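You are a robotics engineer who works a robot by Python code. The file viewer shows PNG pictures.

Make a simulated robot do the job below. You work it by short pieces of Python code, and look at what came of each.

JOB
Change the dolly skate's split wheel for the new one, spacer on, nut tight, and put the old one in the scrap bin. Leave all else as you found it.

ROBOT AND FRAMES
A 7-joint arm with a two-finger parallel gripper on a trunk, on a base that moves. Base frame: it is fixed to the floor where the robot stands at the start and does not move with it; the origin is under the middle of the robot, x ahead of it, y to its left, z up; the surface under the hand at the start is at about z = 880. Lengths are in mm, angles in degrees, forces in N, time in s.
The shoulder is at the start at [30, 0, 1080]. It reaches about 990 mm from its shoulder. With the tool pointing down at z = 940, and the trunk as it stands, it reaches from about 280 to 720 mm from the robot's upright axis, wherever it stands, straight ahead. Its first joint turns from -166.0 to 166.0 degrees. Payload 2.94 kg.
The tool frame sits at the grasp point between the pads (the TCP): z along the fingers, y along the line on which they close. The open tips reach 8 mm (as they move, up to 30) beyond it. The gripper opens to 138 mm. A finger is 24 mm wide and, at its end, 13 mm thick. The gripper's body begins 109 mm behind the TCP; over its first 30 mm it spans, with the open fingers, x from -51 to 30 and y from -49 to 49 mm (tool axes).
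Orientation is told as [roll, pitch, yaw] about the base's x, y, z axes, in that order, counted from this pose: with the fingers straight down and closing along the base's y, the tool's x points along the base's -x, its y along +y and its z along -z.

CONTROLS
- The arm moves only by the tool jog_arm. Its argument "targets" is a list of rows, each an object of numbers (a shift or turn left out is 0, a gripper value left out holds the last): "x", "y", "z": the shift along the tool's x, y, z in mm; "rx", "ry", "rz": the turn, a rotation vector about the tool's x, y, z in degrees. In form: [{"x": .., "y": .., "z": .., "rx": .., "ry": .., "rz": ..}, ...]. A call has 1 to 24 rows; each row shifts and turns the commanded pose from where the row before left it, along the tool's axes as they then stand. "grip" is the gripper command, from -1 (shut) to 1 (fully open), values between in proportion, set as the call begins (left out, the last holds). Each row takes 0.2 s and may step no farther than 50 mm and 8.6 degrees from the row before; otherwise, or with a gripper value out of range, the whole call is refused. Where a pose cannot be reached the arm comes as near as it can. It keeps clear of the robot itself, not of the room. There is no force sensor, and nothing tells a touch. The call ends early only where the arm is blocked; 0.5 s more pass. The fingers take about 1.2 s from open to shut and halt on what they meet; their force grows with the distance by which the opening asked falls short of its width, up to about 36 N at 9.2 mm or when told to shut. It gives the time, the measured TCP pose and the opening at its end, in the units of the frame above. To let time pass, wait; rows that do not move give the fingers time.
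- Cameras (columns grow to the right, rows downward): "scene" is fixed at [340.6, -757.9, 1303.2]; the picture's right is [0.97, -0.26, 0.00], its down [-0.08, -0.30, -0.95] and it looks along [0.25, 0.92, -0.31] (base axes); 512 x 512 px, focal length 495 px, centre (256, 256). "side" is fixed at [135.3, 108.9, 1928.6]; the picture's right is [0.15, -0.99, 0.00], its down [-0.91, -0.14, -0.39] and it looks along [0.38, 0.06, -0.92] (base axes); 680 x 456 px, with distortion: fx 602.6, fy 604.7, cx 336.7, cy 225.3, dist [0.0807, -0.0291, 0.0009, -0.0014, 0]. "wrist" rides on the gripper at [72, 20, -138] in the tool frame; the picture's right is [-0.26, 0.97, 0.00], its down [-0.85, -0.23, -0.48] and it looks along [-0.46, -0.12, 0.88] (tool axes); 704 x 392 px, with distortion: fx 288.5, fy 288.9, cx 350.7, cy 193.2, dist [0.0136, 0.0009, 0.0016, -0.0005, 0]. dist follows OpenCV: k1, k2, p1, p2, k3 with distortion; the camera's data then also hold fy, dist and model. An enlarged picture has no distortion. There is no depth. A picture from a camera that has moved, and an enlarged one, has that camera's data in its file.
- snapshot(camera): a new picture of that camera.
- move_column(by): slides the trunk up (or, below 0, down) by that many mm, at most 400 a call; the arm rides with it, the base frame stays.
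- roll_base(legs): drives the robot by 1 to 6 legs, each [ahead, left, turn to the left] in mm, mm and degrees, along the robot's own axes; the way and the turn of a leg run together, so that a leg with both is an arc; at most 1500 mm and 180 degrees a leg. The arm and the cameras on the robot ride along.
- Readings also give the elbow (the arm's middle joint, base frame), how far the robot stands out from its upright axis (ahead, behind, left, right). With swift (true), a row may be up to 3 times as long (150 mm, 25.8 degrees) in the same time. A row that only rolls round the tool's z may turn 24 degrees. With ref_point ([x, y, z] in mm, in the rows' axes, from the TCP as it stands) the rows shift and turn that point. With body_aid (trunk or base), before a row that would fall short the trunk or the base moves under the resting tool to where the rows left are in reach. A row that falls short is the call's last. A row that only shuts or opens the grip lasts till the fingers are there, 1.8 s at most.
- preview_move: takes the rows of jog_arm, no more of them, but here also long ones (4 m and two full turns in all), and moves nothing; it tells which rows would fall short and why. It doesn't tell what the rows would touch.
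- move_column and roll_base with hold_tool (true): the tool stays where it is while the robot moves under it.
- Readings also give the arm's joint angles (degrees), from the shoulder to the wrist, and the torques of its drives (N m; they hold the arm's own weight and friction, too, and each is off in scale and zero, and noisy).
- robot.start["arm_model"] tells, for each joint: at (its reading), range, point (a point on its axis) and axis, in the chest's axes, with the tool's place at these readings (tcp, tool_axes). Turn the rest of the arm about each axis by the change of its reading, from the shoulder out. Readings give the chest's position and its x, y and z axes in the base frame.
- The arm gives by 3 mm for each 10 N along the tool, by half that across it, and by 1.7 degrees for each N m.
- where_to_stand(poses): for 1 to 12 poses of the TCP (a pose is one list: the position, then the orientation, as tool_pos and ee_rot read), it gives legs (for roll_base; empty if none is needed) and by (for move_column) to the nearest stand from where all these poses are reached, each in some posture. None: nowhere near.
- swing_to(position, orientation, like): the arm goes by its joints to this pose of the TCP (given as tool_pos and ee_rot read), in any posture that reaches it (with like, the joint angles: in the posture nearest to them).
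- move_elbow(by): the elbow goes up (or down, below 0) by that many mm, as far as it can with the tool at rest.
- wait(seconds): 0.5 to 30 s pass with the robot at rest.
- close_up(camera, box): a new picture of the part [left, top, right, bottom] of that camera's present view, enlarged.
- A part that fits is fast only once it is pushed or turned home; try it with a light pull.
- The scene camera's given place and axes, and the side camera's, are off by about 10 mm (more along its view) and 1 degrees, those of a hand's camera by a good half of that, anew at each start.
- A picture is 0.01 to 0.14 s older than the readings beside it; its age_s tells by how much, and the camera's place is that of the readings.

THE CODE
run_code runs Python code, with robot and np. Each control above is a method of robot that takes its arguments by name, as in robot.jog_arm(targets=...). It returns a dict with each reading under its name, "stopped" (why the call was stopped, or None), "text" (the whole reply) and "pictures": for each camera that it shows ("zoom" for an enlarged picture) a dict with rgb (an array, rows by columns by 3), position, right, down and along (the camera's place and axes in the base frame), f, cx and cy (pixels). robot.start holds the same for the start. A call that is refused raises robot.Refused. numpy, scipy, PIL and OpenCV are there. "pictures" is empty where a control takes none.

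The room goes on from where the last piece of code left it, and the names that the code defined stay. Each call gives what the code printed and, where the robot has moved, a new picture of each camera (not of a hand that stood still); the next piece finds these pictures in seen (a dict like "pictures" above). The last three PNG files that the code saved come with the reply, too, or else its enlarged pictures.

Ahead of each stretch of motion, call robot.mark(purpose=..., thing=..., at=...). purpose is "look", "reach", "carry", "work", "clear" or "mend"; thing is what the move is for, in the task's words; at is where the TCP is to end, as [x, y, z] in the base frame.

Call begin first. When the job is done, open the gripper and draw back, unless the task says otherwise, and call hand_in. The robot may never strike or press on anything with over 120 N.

Request:
begin()

```text
The code runs in /workdir/runs/start0.
time_s: 0.0
tool_pos: [273.5, 334.8, 1146.1]
ee_rot: [-0.1, 0.1, 0.0]
grip_width: 138.1
joint angles: [-36.8, 4.8, 18.4, 93.9, -1.5, 81.5, 55.4]
joint torques: [0.0, -10.86, 0.94, -8.15, 0.04, 0.01, -0.09]
elbow: [74.2, 49.2, 1436.2]
trunk travel left (down, up): [-300.0, 154.0]
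robot x, y, heading: [-4.0, -1.0, -0.0]
stands out: [325.0, 283.0, 428.0, 283.0]
chest position: [-1.1, 0.6, 1079.2]
chest axes: [[1.0, 0.0, 0.0], [0.0, 1.0, 0.0], [0.0, 0.0, 1.0]]
at 0 s; pictures: scene, wrist, side
```

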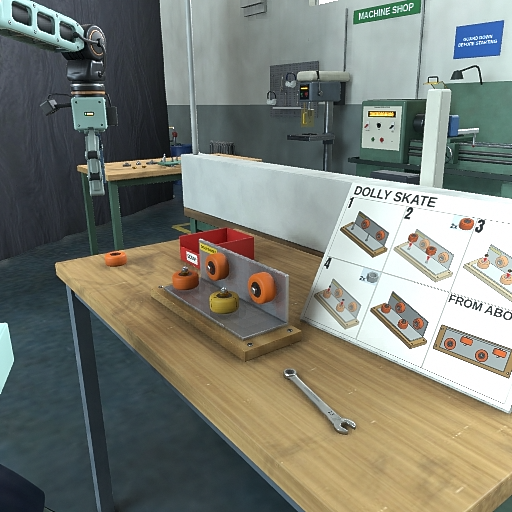

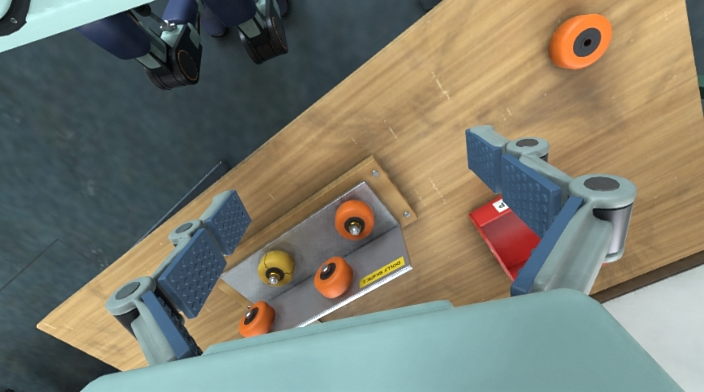

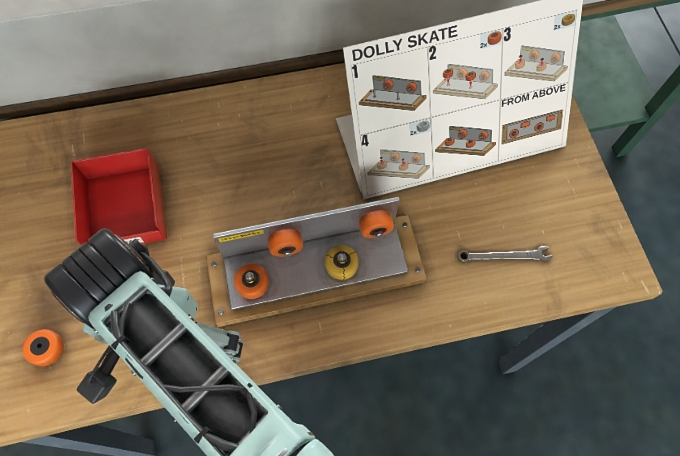

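```python
print(robot.start.keys())
print(robot.start['text'])
print(robot.start['arm_model'])
for k,v in robot.start['pictures'].items():
    print(k,{a:b for a,b in v.items() if a!='rgb'})
a=robot.close_up(camera='side',box=[330,0,590,210])
b=robot.close_up(camera='side',box=[300,215,390,305])
c=robot.close_up(camera='scene',box=[180,250,270,340])
print(b['text'])
```

```text
dict_keys(['stopped', 'text', 'time_s', 'tool_pos', 'ee_rot', 'grip_width', 'joint angles', 'joint torques', 'elbow', 'trunk travel left (down, up)', 'robot x, y, heading', 'stands out', 'chest position', 'chest axes', 'pictures', 'arm_model'])
time_s: 0.0
tool_pos: [273.5, 334.8, 1146.1]
ee_rot: [-0.1, 0.1, 0.0]
grip_width: 138.1
joint angles: [-36.8, 4.8, 18.4, 93.9, -1.5, 81.5, 55.4]
joint torques: [0.0, -10.86, 0.94, -8.15, 0.04, 0.01, -0.09]
elbow: [74.2, 49.2, 1436.2]
trunk travel left (down, up): [-300.0, 154.0]
robot x, y, heading: [-4.0, -1.0, -0.0]
stands out: [325.0, 283.0, 428.0, 283.0]
chest position: [-1.1, 0.6, 1079.2]
chest axes: [[1.0, 0.0, 0.0], [0.0, 1.0, 0.0], [0.0, 0.0, 1.0]]
{'at': [-36.83, 4.8, 18.41, 93.93, -1.54, 81.52, 55.41], 'range': [[-164.0, 164.0], [-84.0, 118.0], [-147.0, 147.0], [2.0, 147.0], [-164.0, 164.0], [-115.0, 115.0], [-172.0, 172.0]], 'point': [[30.0, 0.0, -140.0], [30.0, 0.0, 0.0], [37.2, 5.4, 107.6], [73.5, 46.1, 356.0], [140.0, 140.9, 373.3], [273.7, 334.7, 338.2], [273.7, 334.7, 268.2]], 'axis': [[0.0, 0.0, -1.0], [-0.5994, 0.8005, 0.0], [0.067, 0.0502, 0.9965], [-0.8207, 0.5708, 0.0264], [0.5615, 0.8142, -0.1475], [-0.8232, 0.5677, -0.0002], [0.0001, -0.0001, -1.0]], 'slides': [False, False, False, False, False, False, False], 'tcp': [273.7, 334.7, 66.2], 'tool_axes': [[-1.0, -0.0001, -0.0001], [-0.0001, 1.0, -0.0001], [0.0001, -0.0001, -1.0]]}
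scene {'position': array([ 340.6, -757.9, 1303.2]), 'right': array([ 0.9653, -0.2613,  0.    ]), 'down': array([-0.0805, -0.2972, -0.9514]), 'along': array([ 0.2486,  0.9183, -0.3079]), 'f': 495.4, 'cx': 256.0, 'cy': 256.0, 'age_s': 0.027}
wrist {'position': array([ 201.3,  354.7, 1284.7]), 'right': array([ 0.2621,  0.9651, -0.0011]), 'down': array([ 0.8493, -0.2301,  0.475 ]), 'along': array([ 0.4582, -0.1255, -0.8799]), 'f': 288.5, 'cx': 350.7, 'cy': 193.2, 'fy': 288.9, 'dist': array([ 0.0136,  0.0009,  0.0016, -0.0005,  0.    ]), 'model': 'radial', 'age_s': 0.039}
side {'position': array([ 135.3,  108.9, 1928.6]), 'right': array([ 0.1486, -0.9889,  0.    ]), 'down': array([-0.9125, -0.1371, -0.3855]), 'along': array([ 0.3812,  0.0573, -0.9227]), 'f': 602.6, 'cx': 336.7, 'cy': 225.3, 'fy': 604.7, 'dist': array([ 0.0807, -0.0291,  0.0009, -0.0014,  0.    ]), 'model': 'radial', 'age_s': 0.04}
5.09 times; it has an f, cx and cy of its own
at 0 s; pictures: 002_zoom.png, 003_zoom.png, 004_zoom.png
```

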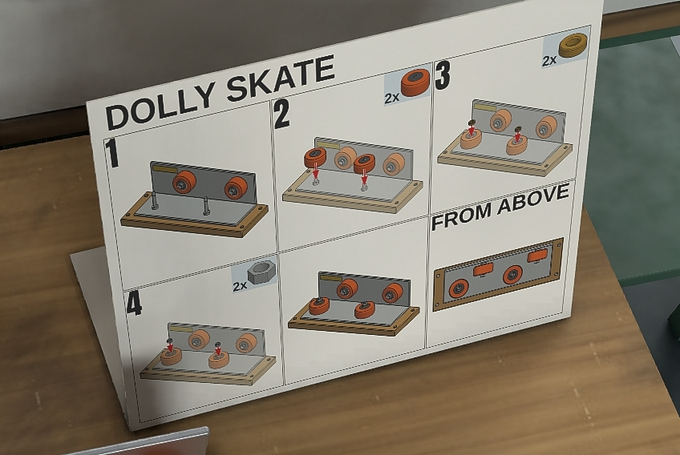

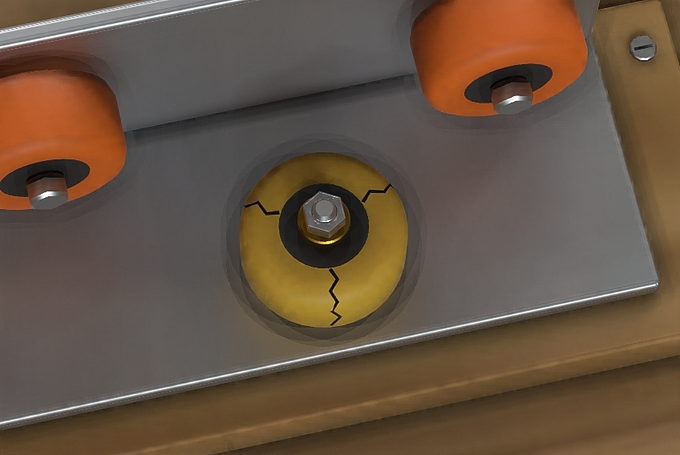

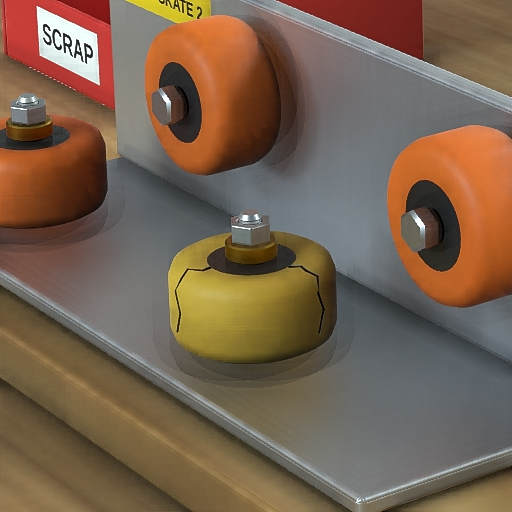

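```python
Z1=b['pictures']['zoom'];Z2=c['pictures']['zoom']
for z in (Z1,Z2): print({a:b for a,b in z.items() if a!='rgb'})
d=robot.close_up(camera='side',box=[445,215,565,295])
e=robot.close_up(camera='scene',box=[275,355,365,445])
f=robot.close_up(camera='side',box=[0,310,114,386])
Z3=d['pictures']['zoom'];Z4=e['pictures']['zoom'];Z5=f['pictures']['zoom']
```

```text
{'position': array([ 135.3,  108.9, 1928.6]), 'right': array([ 0.1486, -0.9889,  0.    ]), 'down': array([-0.9125, -0.1371, -0.3855]), 'along': array([ 0.3812,  0.0573, -0.9227]), 'f': 3064.8, 'cx': 297.8, 'cy': 52.2, 'age_s': 0.04}
{'position': array([ 340.6, -757.9, 1303.2]), 'right': array([ 0.9653, -0.2613,  0.    ]), 'down': array([-0.0805, -0.2972, -0.9514]), 'along': array([ 0.2486,  0.9183, -0.3079]), 'f': 2818.2, 'cx': 432.4, 'cy': 34.1, 'age_s': 0.027}
at 0 s; pictures: 005_zoom.png, 006_zoom.png, 007_zoom.png
```

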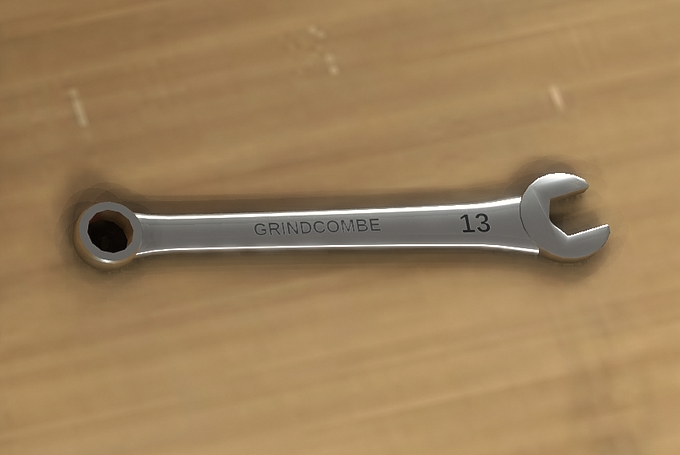

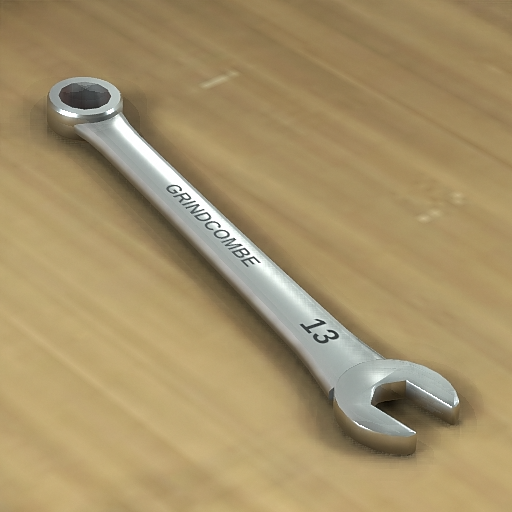

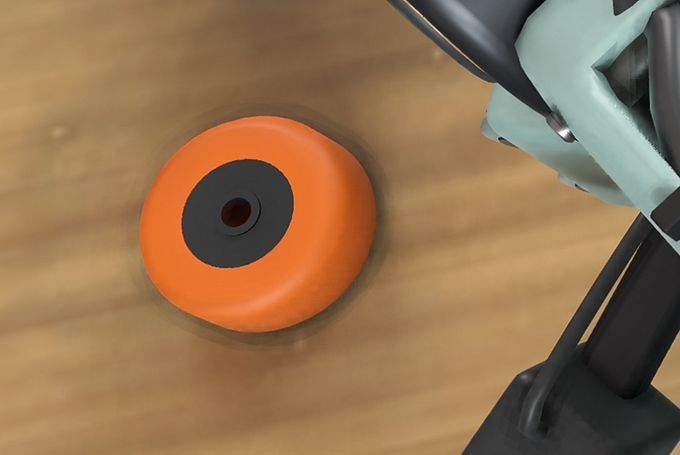

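```python
import cv2, os
from PIL import Image, ImageDraw
from scipy.spatial.transform import Rotation as Rot
from scipy.optimize import least_squares
np.set_printoptions(precision=2,suppress=True,linewidth=160)
S0=robot.start['pictures']
def ray(P,u,v):
    fx=P['f'];fy=P.get('fy',fx)
    if 'dist' in P:
        K=np.array([[fx,0,P['cx']],[0,fy,P['cy']],[0,0,1]])
        x,y=cv2.undistortPoints(np.array([[[u,v]]],float),K,np.array(P['dist'],float))[0,0]
    else: x=(u-P['cx'])/fx;y=(v-P['cy'])/fy
    d=x*np.array(P['right'])+y*np.array(P['down'])+np.array(P['along'])
    return np.array(P['position'],float),d/np.linalg.norm(d)
def proj(P,X):
    X=np.atleast_2d(np.array(X,float))-P['position']
    z=X@P['along'];x=X@P['right']/z;y=X@P['down']/z
    if 'dist' in P:
        k1,k2,p1,p2,k3=P['dist'];r2=x*x+y*y;g=1+k1*r2+k2*r2*r2+k3*r2**3
        x,y=x*g+2*p1*x*y+p2*(r2+2*x*x),y*g+p1*(r2+2*y*y)+2*p2*x*y
    return np.stack([x*P['f']+P['cx'],y*P.get('fy',P['f'])+P['cy']],-1).squeeze()
def onz(P,u,v,z):
    o,d=ray(P,u,v);return o+d*(z-o[2])/d[2]
def tri(obs):
    A=np.zeros((3,3));b=np.zeros(3);R=[ray(*o) for o in obs]
    for o,d in R:
        M=np.eye(3)-np.outer(d,d);A+=M;b+=M@o
    X=np.linalg.solve(A,b)
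    return X,[np.linalg.norm(np.cross(X-o,d)) for o,d in R]
print('stud',tri([(Z1,324,208),(Z2,250,215)]))
print('ring',tri([(Z3,107,231),(Z4,86,95)]))
print('jaw',tri([(Z3,586,181),(Z4,459,400)]),tri([(Z3,609,226),(Z4,415,433)]))
print('wheel',tri([(Z5,236,212),(S0['scene'],115.5,253.5),(S0['wrist'],588,42)]))
print('plate corner',tri([(Z1,658,285),(Z2,359,502)]))
g=robot.close_up(camera='scene',box=[50,110,140,200]);Z6=g['pictures']['zoom']
g=robot.close_up(camera='scene',box=[140,210,320,390]);Z7=g['pictures']['zoom']
g=robot.close_up(camera='side',box=[195,175,435,335]);Z8=g['pictures']['zoom']
```

```text
stud (array([506.43, 152.65, 931.87]), [np.float64(14.740843447994145), np.float64(14.740843447994001)])
ring (array([569.29, -71.78, 860.17]), [np.float64(16.716387101728102), np.float64(16.716387101728042)])
jaw (array([ 611.21, -229.31,  859.87]), [np.float64(17.237413104157522), np.float64(17.23741310415763)]) (array([ 596.26, -236.98,  859.16]), [np.float64(16.902830334642253), np.float64(16.90283033464203)])
wheel (array([289.14, 646.13, 870.81]), [np.float64(13.98560946147699), np.float64(16.93350967832046), np.float64(5.033209283124675)])
plate corner (array([515.02,  31.26, 878.68]), [np.float64(15.601562151339316), np.float64(15.601562151339204)])
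at 0 s; pictures: 008_zoom.png, 009_zoom.png, 010_zoom.png
```

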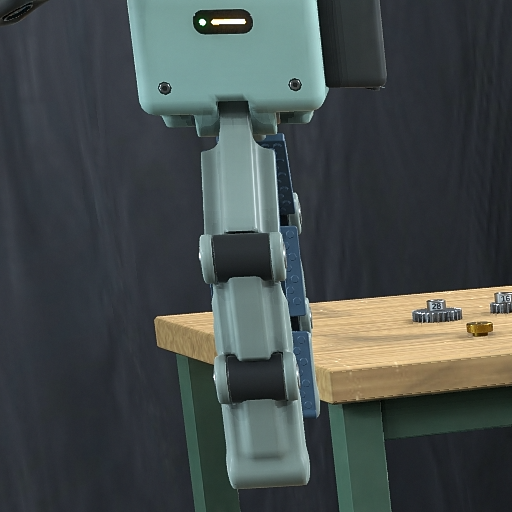

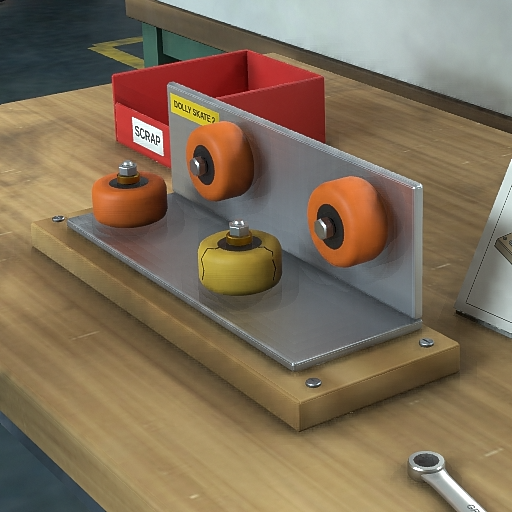

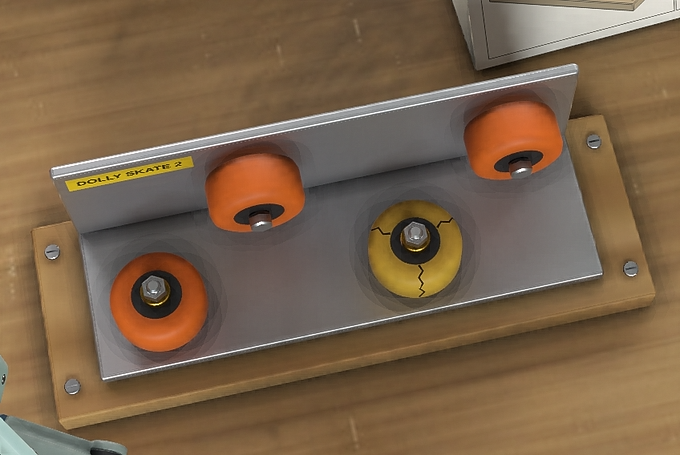

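```python
g=robot.close_up(camera='wrist',box=[200,140,440,340]);W1=g['pictures']['zoom']
g=robot.close_up(camera='wrist',box=[450,0,660,230]);W2=g['pictures']['zoom']
g=robot.close_up(camera='wrist',box=[140,170,300,300]);W3=g['pictures']['zoom']
for z in (W1,W2,W3): print(z['rgb'].shape,{a:b for a,b in z.items() if a!='rgb'})
```

```text
(390, 704, 3) {'position': array([ 201.3,  354.7, 1284.7]), 'right': array([ 0.26,  0.97, -0.  ]), 'down': array([ 0.85, -0.23,  0.47]), 'along': array([ 0.46, -0.13, -0.88]), 'f': 566.4, 'cx': 411.6, 'cy': 104.3, 'age_s': 0.039}
(390, 704, 3) {'position': array([ 201.3,  354.7, 1284.7]), 'right': array([ 0.26,  0.97, -0.  ]), 'down': array([ 0.85, -0.23,  0.47]), 'along': array([ 0.46, -0.13, -0.88]), 'f': 492.4, 'cx': 96.1, 'cy': 327.8, 'age_s': 0.039}
(390, 704, 3) {'position': array([ 201.3,  354.7, 1284.7]), 'right': array([ 0.26,  0.97, -0.  ]), 'down': array([ 0.85, -0.23,  0.47]), 'along': array([ 0.46, -0.13, -0.88]), 'f': 870.3, 'cx': 743.3, 'cy': 70.0, 'age_s': 0.039}
at 0 s; pictures: 011_zoom.png, 012_zoom.png, 013_zoom.png
```

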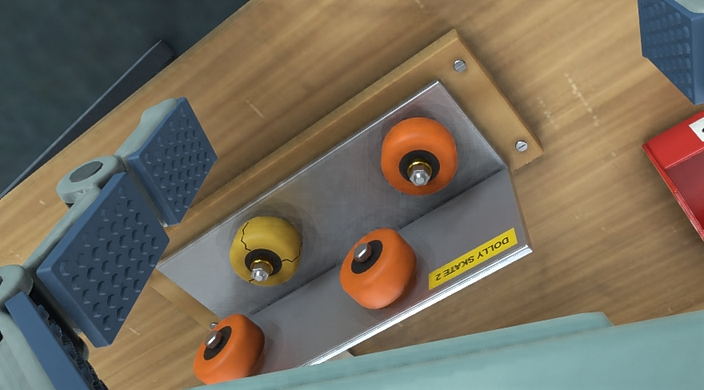

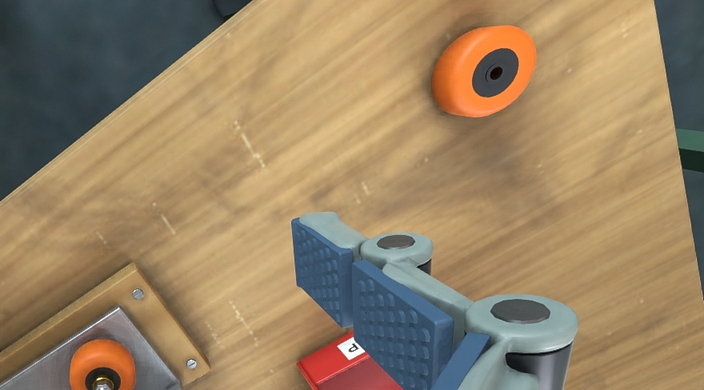

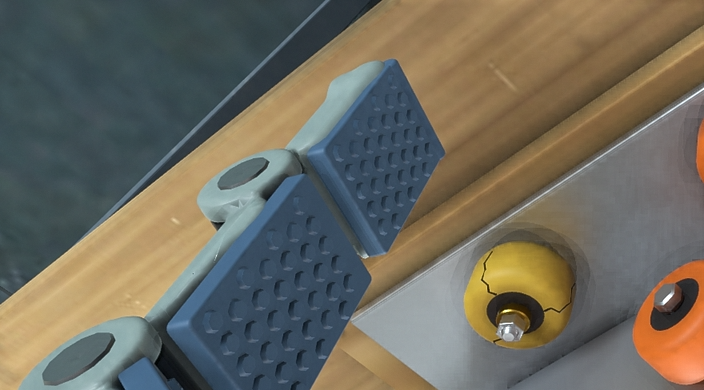

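```python
def toolR(rot):
    return Rot.from_euler('xyz',rot,degrees=True).as_matrix()@np.diag([-1,1,-1.])
def tag(P,cam,r=None):
    P['cam']=cam
    return P
for z in (Z1,Z3,Z5,Z8,S0['side']): z['cam']='side'
for z in (Z2,Z4,Z6,Z7,S0['scene']): z['cam']='scene'
for z in (W1,W2,W3,S0['wrist']): z['cam']='wrist'
CAL={c:np.zeros(6) for c in ('side','scene','wrist')}
def cor(P,cal=None):
    cal=CAL if cal is None else cal
    d=cal[P['cam']]
    R=np.stack([P['right'],P['down'],P['along']],1).astype(float)
    U,_,Vt=np.linalg.svd(R);R=U@Vt
    Q={k:v for k,v in P.items() if k!='rgb'}
    Q['position']=np.array(P['position'])+R@d[:3]
    R2=R@Rot.from_rotvec(np.radians(d[3:])).as_matrix()
    Q['right'],Q['down'],Q['along']=R2.T
    return Q
OBS={
'stud':[(Z1,324,208),(Z2,250,215),(W3,510,331)],
'stud2':[(Z8,153,288),(Z2,28,97),(W1,419,178)],
'sFL':[(Z8,72,386),(Z7,58,217),(W1,459,65)],
'sBL':[(Z8,52,251),(W1,521,146)],
'sFR':[(Z8,631,268),(Z7,313,381)],
'sBR':[(Z8,593,141),(Z7,426,341)],
'pFR':[(Z1,658,285),(Z2,359,502),(W3,352,321)],
'pFL':[(Z8,102,379),(Z7,68,220),(W1,439,81)],
'wL':[(Z8,52,170),(Z7,170,83),(W1,531,250)],
'wR':[(Z8,577,66),(Z7,421,184)],
'b1':[(Z1,48,199),(Z2,161,106),(W3,664,299)],
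'b2':[(Z1,513,103),(Z2,413,230),(W1,212,341)],
'ring':[(Z3,107,231),(Z4,86,95)],
'jaw1':[(Z3,586,181),(Z4,459,400)],
'jaw2':[(Z3,609,226),(Z4,415,433)],
'new':[(Z5,236,212),(W2,496,73),(S0['scene'],115.5,253.5)],
'tabR':[(S0['side'],662,291),(S0['wrist'],37,326)],
}
KNOWN=[] # (P,u,v,X,sigma_mm)
tp=np.array(robot.start['tool_pos'])
KNOWN.append((Z6,270,488,tp+[0,-69-12,-8],2.0))
KNOWN.append((W3,398,60,tp+[-11.5,-69,-8],1.5))
KNOWN.append((W3,445,153,tp+[11.5,-69,-8],1.5))
KNOWN.append((W2,292,219,tp+[-11.5,69,-8],1.5))
KNOWN.append((W2,297,285,tp+[11.5,69,-8],1.5))
SAMEZ=[['sFL','sBL','sFR','sBR'],['pFR','pFL'],['wL','wR'],['stud','stud2'],['b1','b2'],['jaw1','jaw2']]
def BA(verbose=True):
    global CAL,PT
    names=list(OBS);cams=['side','scene','wrist']
    x0=np.concatenate([CAL[c] for c in cams]+[tri([(cor(P),u,v) for P,u,v,*_ in OBS[n]])[0] for n in names])
    sig={'side':[7,7,12,.8,.8,.8],'scene':[7,7,12,.8,.8,.8],'wrist':[4,4,6,.5,.5,.5]}
    def res(x,rep=False):
        cal={c:x[6*i:6*i+6] for i,c in enumerate(cams)};pts=dict(zip(names,x[18:].reshape(-1,3)))
        r=[cal[c]/sig[c] for c in cams];cache={}
        def C(P):
            if id(P) not in cache: cache[id(P)]=cor(P,cal)
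            return cache[id(P)]
        for n in names:
            for P,u,v,*s in OBS[n]:
                Q=C(P);dist=np.linalg.norm(pts[n]-Q['position'])
                e=(proj(Q,pts[n])-[u,v])
                sp=np.hypot(1.0,(s[0] if s else 0.3)*Q['f']/dist)
                r.append(e/sp)
                if rep and np.linalg.norm(e/sp)>2: print('  ',n,P['cam'],e,e*dist/Q['f'])
        for P,u,v,X,s in KNOWN:
            Q=C(P);dist=np.linalg.norm(X-Q['position']);e=(proj(Q,X)-[u,v])*dist/Q['f'];r.append(e/s)
            if rep: print('  known',P['cam'],e)
        for g in SAMEZ:
            z=np.array([pts[n][2] for n in g]);r.append((z-z.mean())/0.4)
        return np.concatenate(r)
    s=least_squares(res,x0,loss='soft_l1',f_scale=2)
    CAL={c:s.x[6*i:6*i+6] for i,c in enumerate(cams)};PT=dict(zip(names,s.x[18:].reshape(-1,3)))
    cov=np.linalg.inv(s.jac.T@s.jac);sd=np.sqrt(np.diag(cov))
    if verbose:
        res(s.x,True);print(CAL,s.cost)
        for i,n in enumerate(names): print(n,PT[n],sd[18+3*i:21+3*i])
BA()
```

```text
stud wrist [-0.    4.33] [-0.    2.46]
   b1 wrist [ 0.41 -3.49] [ 0.21 -1.78]
   b2 wrist [-0.47 -2.44] [-0.44 -2.32]
  known scene [-0.08 -1.83]
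  known wrist [-0.26 -0.22]
  known wrist [-0.05 -0.51]
  known wrist [0.1  0.85]
  known wrist [ 0.19 -0.11]
{'side': array([-3.18, -1.42, -5.1 ,  0.77,  0.52, -0.59]), 'scene': array([-6.65, -7.67,  0.49,  0.47, -0.82,  0.58]), 'wrist': array([-0.69,  4.32, -7.94, -0.15,  0.28,  0.17])} 24.967977782882688
stud [498.23 147.86 957.99] [2.52 2.29 2.64]
stud2 [438.5  297.04 958.24] [2.13 1.52 2.65]
sFL [384.71 343.52 901.61] [2.02 1.47 3.04]
sBL [469.2  376.35 901.56] [2.6  1.75 3.07]
sFR [516.5   10.23 901.59] [2.98 3.28 3.04]
sBR [600.78  43.88 901.57] [3.49 3.34 3.08]
pFR [508.35  28.35 905.05] [2.88 3.1  2.95]
pFL [391.52 325.69 905.06] [2.04 1.49 2.97]
wL [ 485.09  362.44 1002.36] [2.44 1.54 2.58]
wR [ 603.39   65.58 1002.45] [3.29 3.1  2.58]
b1 [482.73 238.8  970.26] [2.35 1.79 2.62]
b2 [542.19  89.37 970.11] [2.84 2.75 2.62]
ring [562.95 -72.44 885.71] [3.47 3.95 3.2 ]
jaw1 [ 606.31 -227.11  883.56] [4.19 5.17 3.4 ]
jaw2 [ 591.4  -235.03  883.3 ] [4.12 5.2  3.39]
new [281.86 622.6  908.65] [2.34 3.35 4.34]
tabR [ 556.04 -431.86  873.5 ] [5.26 7.58 5.26]
at 0 s; pictures: none, as the robot has not moved
```

```python
def zoom(cam,X=None,half=None,uv=None,P=None):
    P=P or (S0[cam] if cam!='wrist' else None)
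    if uv is None:
        P['cam']=cam;uv=proj(cor(P),X)
    H,W=P['rgb'].shape[:2]
    hw=half or W/12;hh=hw*H/W
    u=np.clip(uv[0],hw,W-hw);v=np.clip(uv[1],hh,H-hh)
    r=robot.close_up(camera=cam,box=[float(u-hw),float(v-hh),float(u+hw),float(v+hh)])
    z=r['pictures']['zoom'];z['cam']=cam
    return z
def crop(P,u,v,half,scale,grid=True,marks=None):
    u0=int(round(u-half));v0=int(round(v-half));n=int(2*half)
    im=Image.fromarray(P['rgb']).crop((u0,v0,u0+n,v0+n)).resize((n*scale,n*scale),Image.BICUBIC)
    d=ImageDraw.Draw(im);st=10 if half<=80 else 20
    if grid:
        for k in range(-(-u0//st)*st,u0+n,st):
            x=(k-u0+.5)*scale;d.line([x,0,x,6],fill='yellow');d.text((x-8,7),str(k),fill='yellow')
        for k in range(-(-v0//st)*st,v0+n,st):
            y=(k-v0+.5)*scale;d.line([0,y,6,y],fill='yellow');d.text((8,y-5),str(k),fill='yellow')
    for m in (marks or []):
        pts,col=m[0],m[1];pts=[((a-u0+.5)*scale,(b-v0+.5)*scale) for a,b in np.atleast_2d(pts)]
        if len(pts)>1 and len(m)==2: d.line(pts,fill=col)
        else:
            for x,y in pts: d.line([x-4,y,x+4,y],fill=col);d.line([x,y-4,x,y+4],fill=col)
    return im
def save(name,*ims):
    W=sum(i.width for i in ims);H=max(i.height for i in ims);o=Image.new('RGB',(W,H));x=0
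    for i in ims:o.paste(i,(x,0));x+=i.width
    o.save(name)
N1=zoom('side',PT['stud']);N2=zoom('scene',PT['stud'])
R1=zoom('side',PT['ring']);R2=zoom('scene',PT['ring']);J1=zoom('side',PT['jaw1']);J2=zoom('scene',PT['jaw1'])
def cX(P,X,half,scale,**k):
    u,v=proj(cor(P),X);return crop(P,u,v,half,scale,**k)
save('a.png',cX(N1,PT['stud']-[0,0,8],50,6),cX(N2,PT['stud']-[0,0,8],50,6))
save('b.png',cX(R1,PT['ring'],50,6),cX(R2,PT['ring'],50,6))
save('c.png',cX(J1,PT['jaw1']+[-8,8,0],75,4),cX(J2,PT['jaw1']+[-8,8,0],75,4))
```

```text
at 0 s; pictures: a.png, b.png, c.png
```

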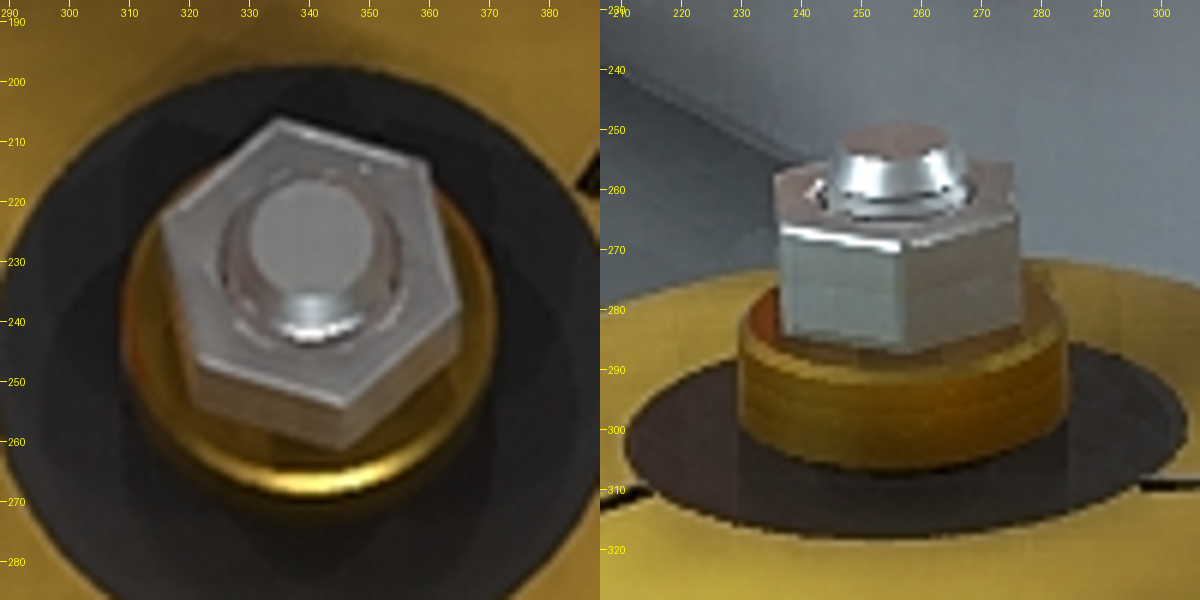

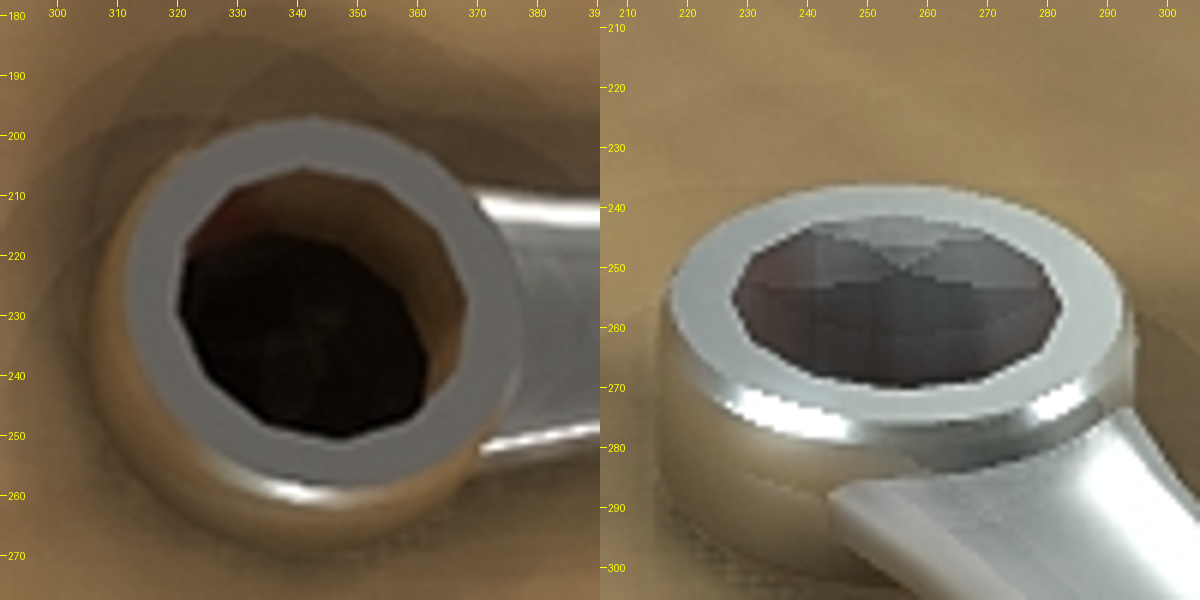

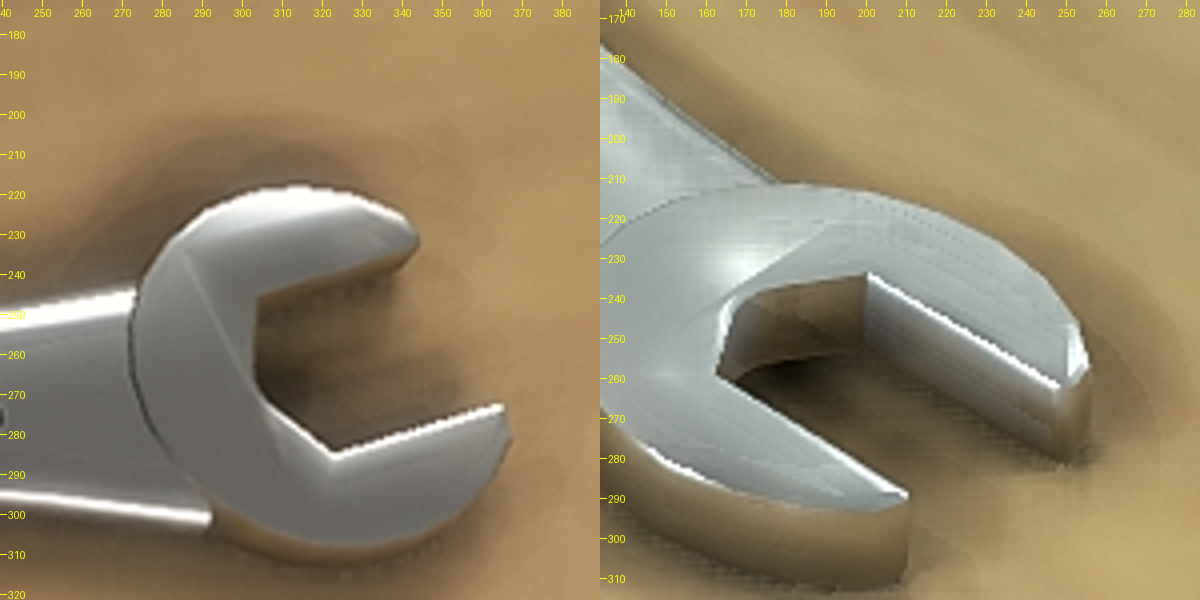

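```python
def hd(v): return np.degrees(np.arctan2(v[1],v[0]))
def e(a): return np.array([np.cos(np.radians(a)),np.sin(np.radians(a)),0.])
OBS['stud']=[(N1,340.3,225.3),(N2,255.7,251.8),(W3,510,333,1.0)]
OBS['n_a']=[(N1,321.5,246),(N2,236,257.5)]
OBS['n_b']=[(N1,346,254.5),(N2,236.5,266)]
OBS['n_c']=[(N1,365.5,237.5),(N2,256.5,268.7)]
OBS['n_d']=[(N1,359.5,213),(N2,276,264)]
OBS['ring']=[(R1,344.3,228),(R2,255,255.5)]
OBS['jaw1']=[(J1,340,233.5),(J2,248,262)]
OBS['jaw2']=[(J1,365,272.5),(J2,210,289)]
OBS['thr1']=[(J1,303.5,245),(J2,200,234)]
OBS['thr2']=[(J1,323,284.5),(J2,162.5,259.5)]
SAMEZ[-1]=['jaw1','jaw2','thr1','thr2'];SAMEZ.append(['n_a','n_b','n_c','n_d'])
BA()
zt=PT['n_a'][2]
V=np.array([onz(cor(N1),u,v,zt) for u,v in [(334.5,206),(359.5,213),(365.5,237.5),(346,254.5),(321.5,246),(315,222)]])
c=V.mean(0);print('nut',c,[(round(hd(v-c),1),round(np.linalg.norm(v-c),2)) for v in V])
for nm,v in [('nut top',268.7),('nut bottom',287),('spacer top rim',289),('spacer bot',306.5)]:
    o,d=ray(cor(N2),256.5,v);r={'n':7.5,'s':9}[nm[0]];t=(np.linalg.norm((c-o)[:2])-r)/np.linalg.norm(d[:2]);print(nm,(o+d*t)[2])
a1=PT['jaw1']-PT['thr1'];a2=PT['jaw2']-PT['thr2'];print('jaw dirs',hd(a1),hd(a2),np.linalg.norm(a1),np.linalg.norm(a2),'gap',np.linalg.norm(PT['thr1']-PT['thr2']))
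ja=(hd(a1)+hd(a2))/2;JC=(PT['thr1']+PT['thr2'])/2+3.8*e(ja);print('jaw centre',JC,hd(JC-PT['ring']),np.linalg.norm(JC-PT['ring']))
for u in (150,200,300,400,450,500):
    col=Z3['rgb'][180:290,u].astype(float);m=np.where(col[:,2]>col[:,0]*.85)[0]+180
    p,q=onz(cor(Z3),u,m.min()-.5,PT['ring'][2]-3),onz(cor(Z3),u,m.max()+.5,PT['ring'][2]-3);print(u,(p+q)/2,np.linalg.norm(p-q))
def Ryaw(y): return toolR([0,0,y])
CMD=[np.array(robot.start['tool_pos'],float),toolR(robot.start['ee_rot'])]
def rows_from(poses,start=None):
    p,R=start or CMD;out=[]
    for q,Q in poses:
        d=R.T@(q-p);w=np.degrees(Rot.from_matrix(R.T@Q).as_rotvec())
        out.append(dict(x=float(d[0]),y=float(d[1]),z=float(d[2]),rx=float(w[0]),ry=float(w[1]),rz=float(w[2])));p,R=q,Q
    return out
st=PT['stud']
seq=[(np.array([582,-150,1000.]),Ryaw(103)),(np.array([582,-150,910.]),Ryaw(103)),(np.array([582,-150,1050.]),Ryaw(103))]
for h in (-53.6,-30,-10,6,20,35,50,66): seq.append((np.r_[(st-80*e(h))[:2],978],Ryaw(180+h)))
r=robot.preview_move(targets=rows_from(seq));print(r['text'])
```

```text
stud wrist [-0.2   4.53] [-0.11  2.56]
   b1 wrist [ 0.48 -3.06] [ 0.24 -1.56]
  known scene [ 0.16 -1.76]
  known wrist [-0.3  -0.17]
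  known wrist [-0.07 -0.46]
  known wrist [0.09 0.77]
  known wrist [ 0.18 -0.2 ]
{'side': array([-2.64, -2.27, -4.61,  0.74,  0.47, -0.57]), 'scene': array([-6.29, -6.51,  1.01,  0.57, -0.84,  0.49]), 'wrist': array([-0.97,  4.27, -7.89, -0.18,  0.37,  0.22])} 21.72571643659419
stud [498.4  148.36 959.46] [2.51 2.28 2.62]
stud2 [438.41 297.17 959.22] [2.13 1.52 2.63]
sFL [384.85 343.88 901.98] [2.02 1.46 3.03]
sBL [469.35 376.67 901.91] [2.59 1.74 3.06]
sFR [516.67  10.71 901.91] [2.97 3.25 3.03]
sBR [600.87  44.39 901.94] [3.48 3.32 3.06]
pFR [508.5   28.88 905.22] [2.86 3.08 2.94]
pFL [391.68 326.08 905.31] [2.03 1.48 2.95]
wL [ 485.06  362.6  1002.88] [2.45 1.54 2.57]
wR [ 603.37   65.97 1002.94] [3.28 3.08 2.57]
b1 [482.79 239.11 970.69] [2.34 1.78 2.6 ]
b2 [542.26  89.78 970.48] [2.83 2.73 2.6 ]
ring [562.75 -72.67 886.63] [3.45 3.93 3.18]
jaw1 [ 604.71 -226.45  882.58] [4.16 5.13 3.37]
jaw2 [ 592.26 -233.86  882.97] [4.1  5.15 3.36]
new [282.11 622.82 909.31] [2.34 3.32 4.32]
tabR [ 556.24 -431.42  872.54] [5.24 7.52 5.26]
n_a [492.47 152.68 956.81] [2.47 2.25 2.62]
n_b [491.15 145.3  956.75] [2.47 2.28 2.62]
n_c [497.03 140.58 956.84] [2.51 2.33 2.62]
n_d [504.15 143.39 956.78] [2.56 2.34 2.63]
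thr1 [ 598.44 -214.82  882.97] [4.08 5.03 3.36]
thr2 [ 586.29 -221.12  882.92] [4.02 5.05 3.35]
nut [498.24 148.07 956.81] [(np.float64(21.7), np.float64(7.5)), (np.float64(-38.0), np.float64(7.6)), (np.float64(-99.0), np.float64(7.6)), (np.float64(-159.1), np.float64(7.72)), (np.float64(141.4), np.float64(7.37)), (np.float64(80.9), np.float64(7.67))]
nut top 956.8700646725463
nut bottom 950.4652140093306
spacer top rim 950.356924071391
spacer bot 944.216136953195
jaw dirs -61.671528225833754 -64.90775897282592 13.219845446702976 14.063516254464682 gap 13.686793882564354
jaw centre [ 594.07 -221.36  882.94] -78.10383214907097 152.00206630599513
150 [564.93 -86.1  883.63] 13.23833807053082
200 [ 568.04 -102.18  883.63] 12.20656830917722
300 [ 574.27 -134.36  883.63] 12.933691698691735
400 [ 580.33 -166.6   883.63] 14.014564856416303
450 [ 583.46 -182.73  883.63] 15.084668049134732
500 [ 586.59 -198.88  883.63] 17.56304332393124
would fall short: row 11 (row 11: joint 6, 7 at its end (1 is at the shoulder); short by 4.0 mm and 3.0 degrees; another posture of the arm reaches the last pose; with body_aid the robot looks for a place from which the rows are in reach)
at 0 s; pictures: scene, wrist, side
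```

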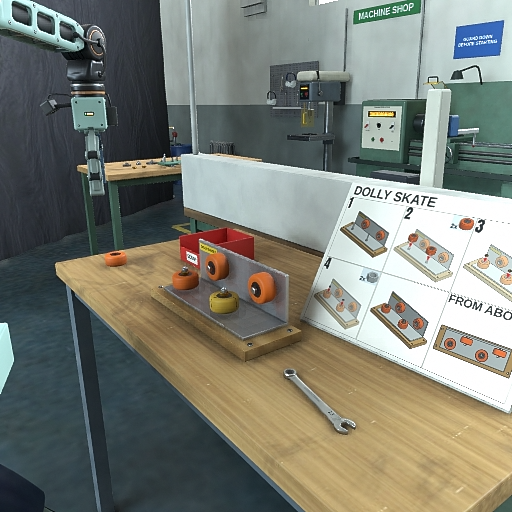

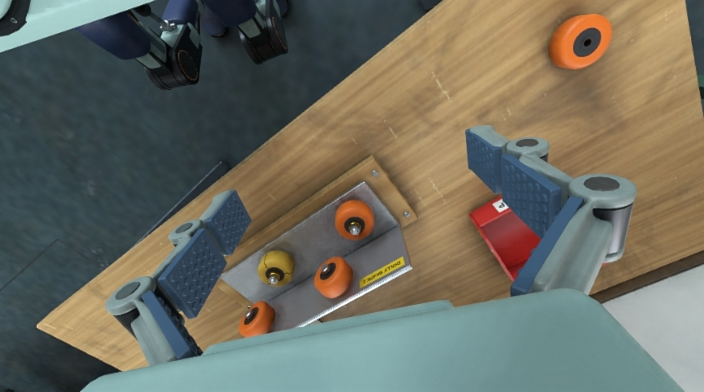

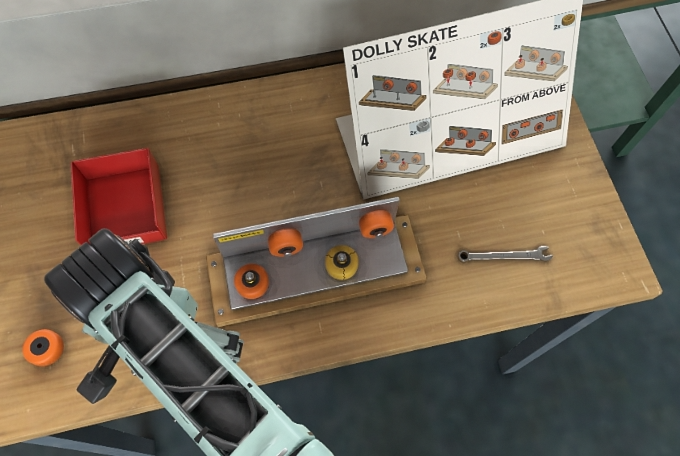

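```python
from scipy.interpolate import CubicSpline, PchipInterpolator
LOG=[];YAW=[0.0]
def G(w): return float(np.clip(w/69.05-1,-1,1))
def show(r):
    print('t',r['time_s'],'pos',r['tool_pos'],'rot',r['ee_rot'],'w',r['grip_width'],'stopped',r['stopped'])
    print('   cmd',CMD[0],round(YAW[0],2),'q',r['joint angles'],'tau',r['joint torques'],'chest',r['chest position'][2])
def send(poses,grip=None,quiet=False):
    # poses: list of [x,y,z,yaw]
    global LAST
    for k in range(0,len(poses),24):
        ch=[(np.array(p[:3],float),Ryaw(p[3])) for p in poses[k:k+24]]
        kw={} if grip is None else {'grip':G(grip) if grip>0 else -1.0}
        r=robot.jog_arm(targets=rows_from(ch),**kw)
        CMD[:]=ch[-1];YAW[0]=poses[k:k+24][-1][3];LAST=r
        for c,P in r['pictures'].items(): P['cam']=c
        LOG.append({a:b for a,b in r.items() if a!='pictures'})
        if not quiet or r['stopped']: show(r)
        if r['stopped']: print(r['text']);break
    return r
def here(): return np.r_[CMD[0],YAW[0]]
def path(way,v=42,w=8.2,ease=.25,nmin=1):
    W=np.array([here()]+[list(p) for p in way],float)
    seg=np.maximum(np.linalg.norm(np.diff(W[:,:3],axis=0),axis=1)/v,abs(np.diff(W[:,3]))/w)
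    t=np.r_[0,np.cumsum(np.maximum(seg,1e-3))]
    D=PchipInterpolator(t,W)(np.linspace(0,t[-1],800))
    ds=np.maximum(np.linalg.norm(np.diff(D[:,:3],axis=0),axis=1)/v,abs(np.diff(D[:,3]))/w)+1e-9
    s=np.r_[0,np.cumsum(ds)]
    n=max(nmin,int(np.ceil(s[-1])))
    while True:
        k=np.arange(n)+.5;m=max(1,min(2.5,n*ease));sp=np.minimum(1,np.minimum(k,n-k)/m+.1)
        if sp.sum()>=s[-1]*sp.max(): break
        n+=1
    ss=np.cumsum(sp)/sp.sum()*s[-1]
    return [np.array([np.interp(a,s,D[:,j]) for j in range(4)]) for a in ss]
def go(*way,grip=None,**k):
    return send(path(way,**k),grip)
HS=-79.2
gp=JC-78*e(HS);print(gp)
robot.mark(purpose='reach',thing='spanner',at=[float(gp[0]),float(gp[1]),909.])
r=go([480,10,1075,65],[gp[0],gp[1],950,180+HS],grip=34)
```

```text
[ 579.46 -144.75  882.94]
t 3.9 pos [579.6, -144.3, 950.6] rot [-0.1, -0.3, 100.7] w 33.5 stopped None
   cmd [ 579.46 -144.75  950.  ] 100.8 q [14.0, 36.3, -1.4, 80.6, 1.3, 63.2, -116.5] tau [-0.22, -19.88, 0.47, -7.7, -0.04, -0.05, 0.06] chest 1079.2
at 4 s; pictures: scene, wrist, side
```

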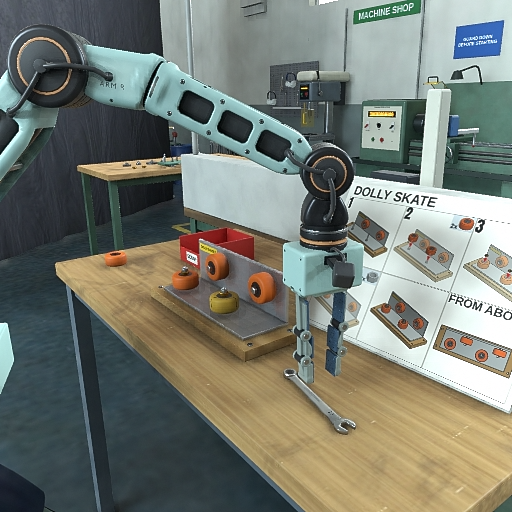

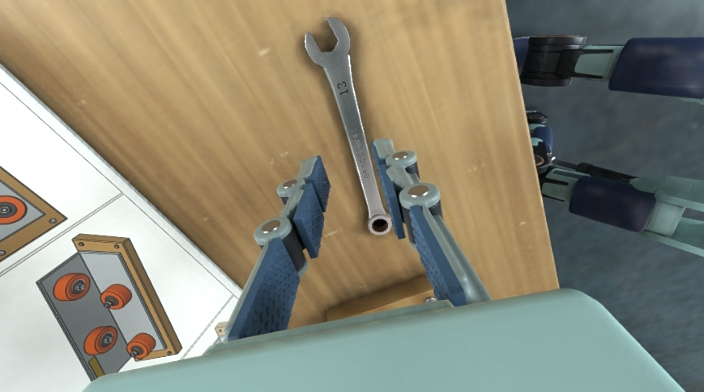

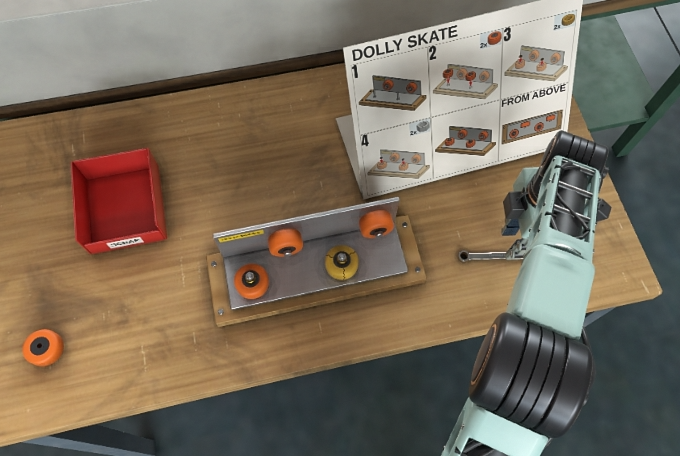

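```python
def cur():
    for c,P in seen.items(): P['cam']=c
    return seen
def wz(X=None,uv=None,half=None):
    P=robot.snapshot(camera='wrist')['pictures']['wrist'];P['cam']='wrist'
    return zoom('wrist',X,half,uv,P)
def tool(r=None):
    r=r or LAST
    return np.array(r['tool_pos'],float),toolR(r['ee_rot'])
def T2B(x,r=None):
    p,R=tool(r);return p+np.array(x,float)@R.T
def B2T(X,r=None):
    p,R=tool(r);return (np.array(X,float)-p)@R
rA=LAST
A0=cur()['wrist']
A1=wz(uv=(330,45));A2=wz(uv=(379,220));A3=wz(uv=(350,170))
A4=zoom('scene',T2B([0,0,10]));A5=zoom('side',T2B([0,0,10]))
save('a.png',cX(A1,JC,150,2),cX(A2,PT['ring'],150,2))
def full(P,scale=2,marks=None):
    H,W=P['rgb'].shape[:2]
    im=Image.fromarray(P['rgb']).resize((W*scale,H*scale),Image.BICUBIC);d=ImageDraw.Draw(im)
    for k in range(0,W,50): d.line([(k+.5)*scale,0,(k+.5)*scale,8],fill='yellow');d.text((k*scale-8,9),str(k),fill='yellow')
    for k in range(0,H,50): d.line([0,(k+.5)*scale,8,(k+.5)*scale],fill='yellow');d.text((9,k*scale-5),str(k),fill='yellow')
    for m in (marks or []):
        pts=[((a+.5)*scale,(b+.5)*scale) for a,b in np.atleast_2d(m[0])]
        if len(pts)>1 and len(m)==2: d.line(pts,fill=m[1])
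        else:
            for x,y in pts: d.line([x-4,y,x+4,y],fill=m[1]);d.line([x,y-4,x,y+4],fill=m[1])
    return im
tips=T2B([[a,b,29] for a in (-12,12) for b in (-16.75,16.75)])
save('b.png',full(A3,2,[(proj(cor(A3),tips),'red',1)]))
save('c.png',full(A4,2,[(proj(cor(A4),tips),'red',1)]))
```

```text
at 4 s; pictures: a.png, b.png, c.png
```

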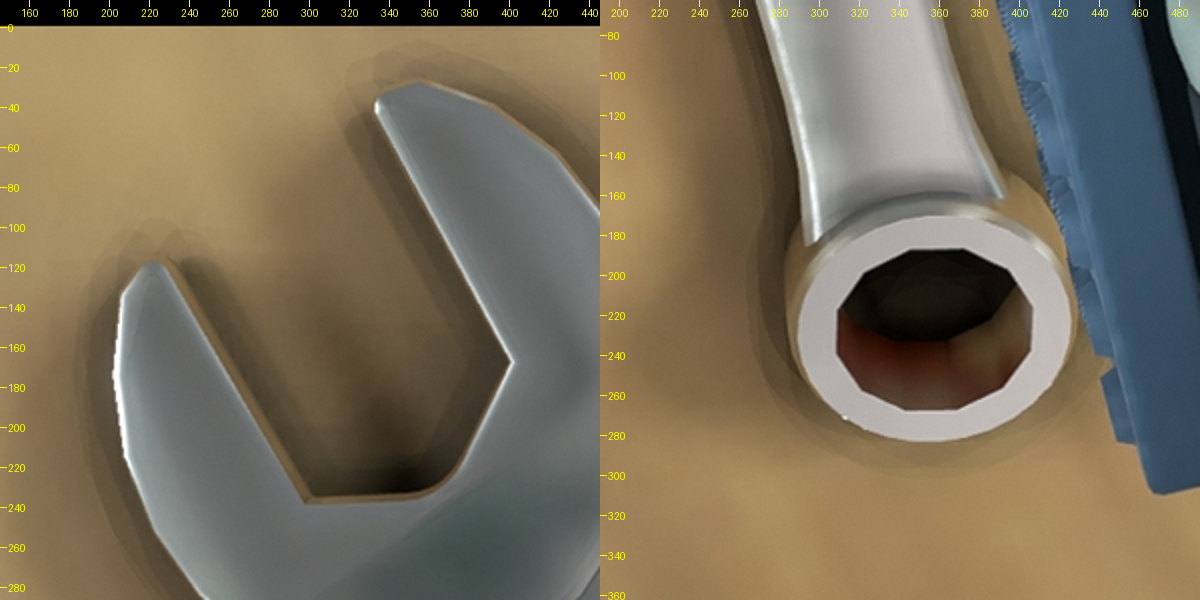

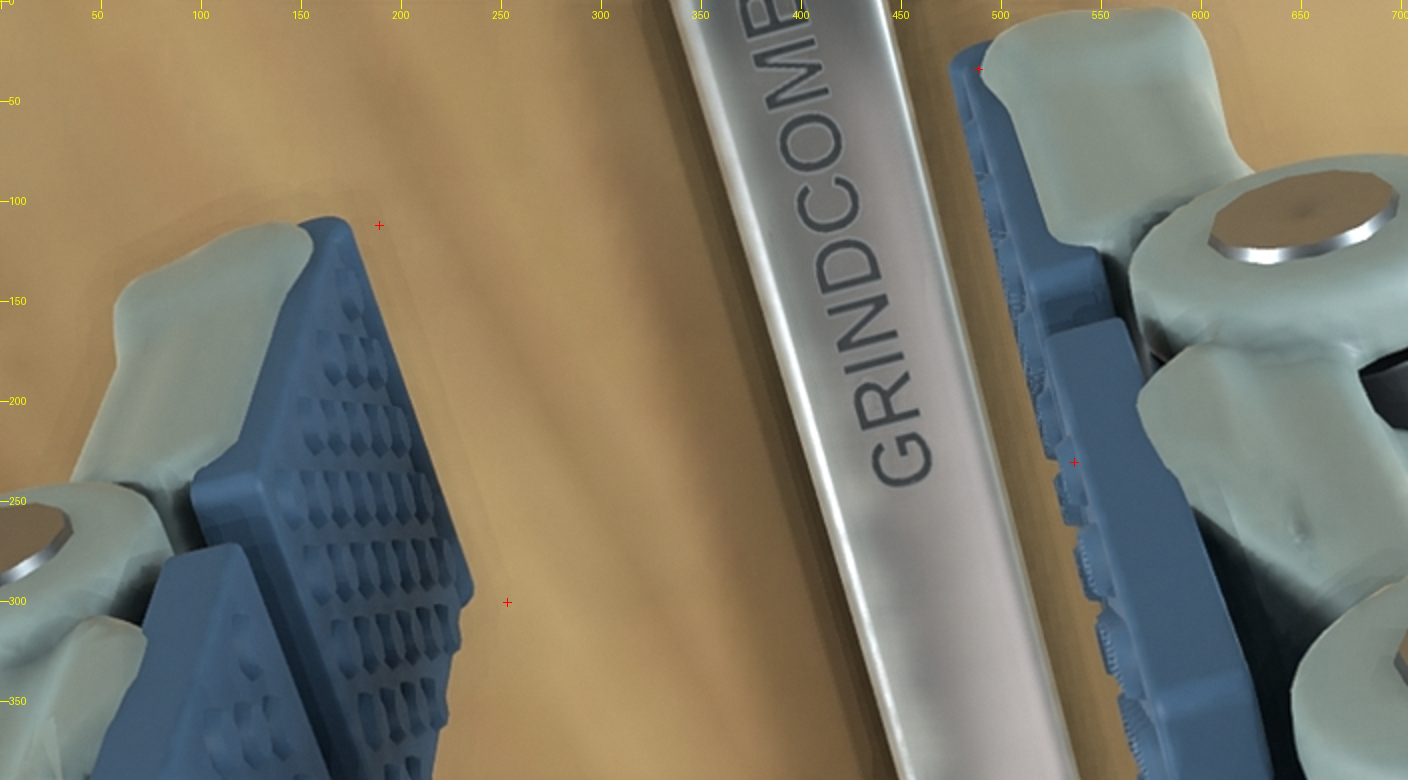

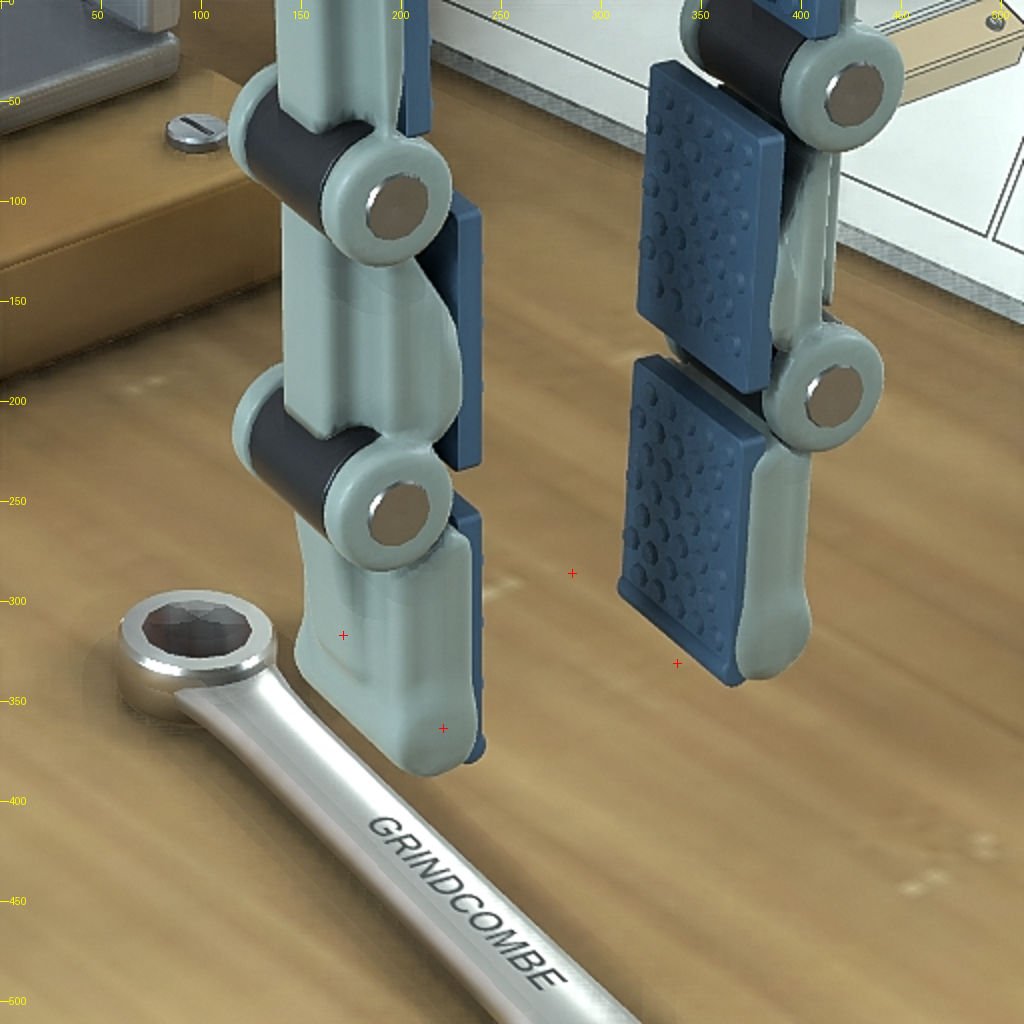

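```python
A6=wz(uv=(345,190),half=110)
save('a.png',full(A6,2))
save('b.png',full(A5,2,[(proj(cor(A5),tips),'red',1)]))
```

```text
at 4 s; pictures: a.png, b.png
```

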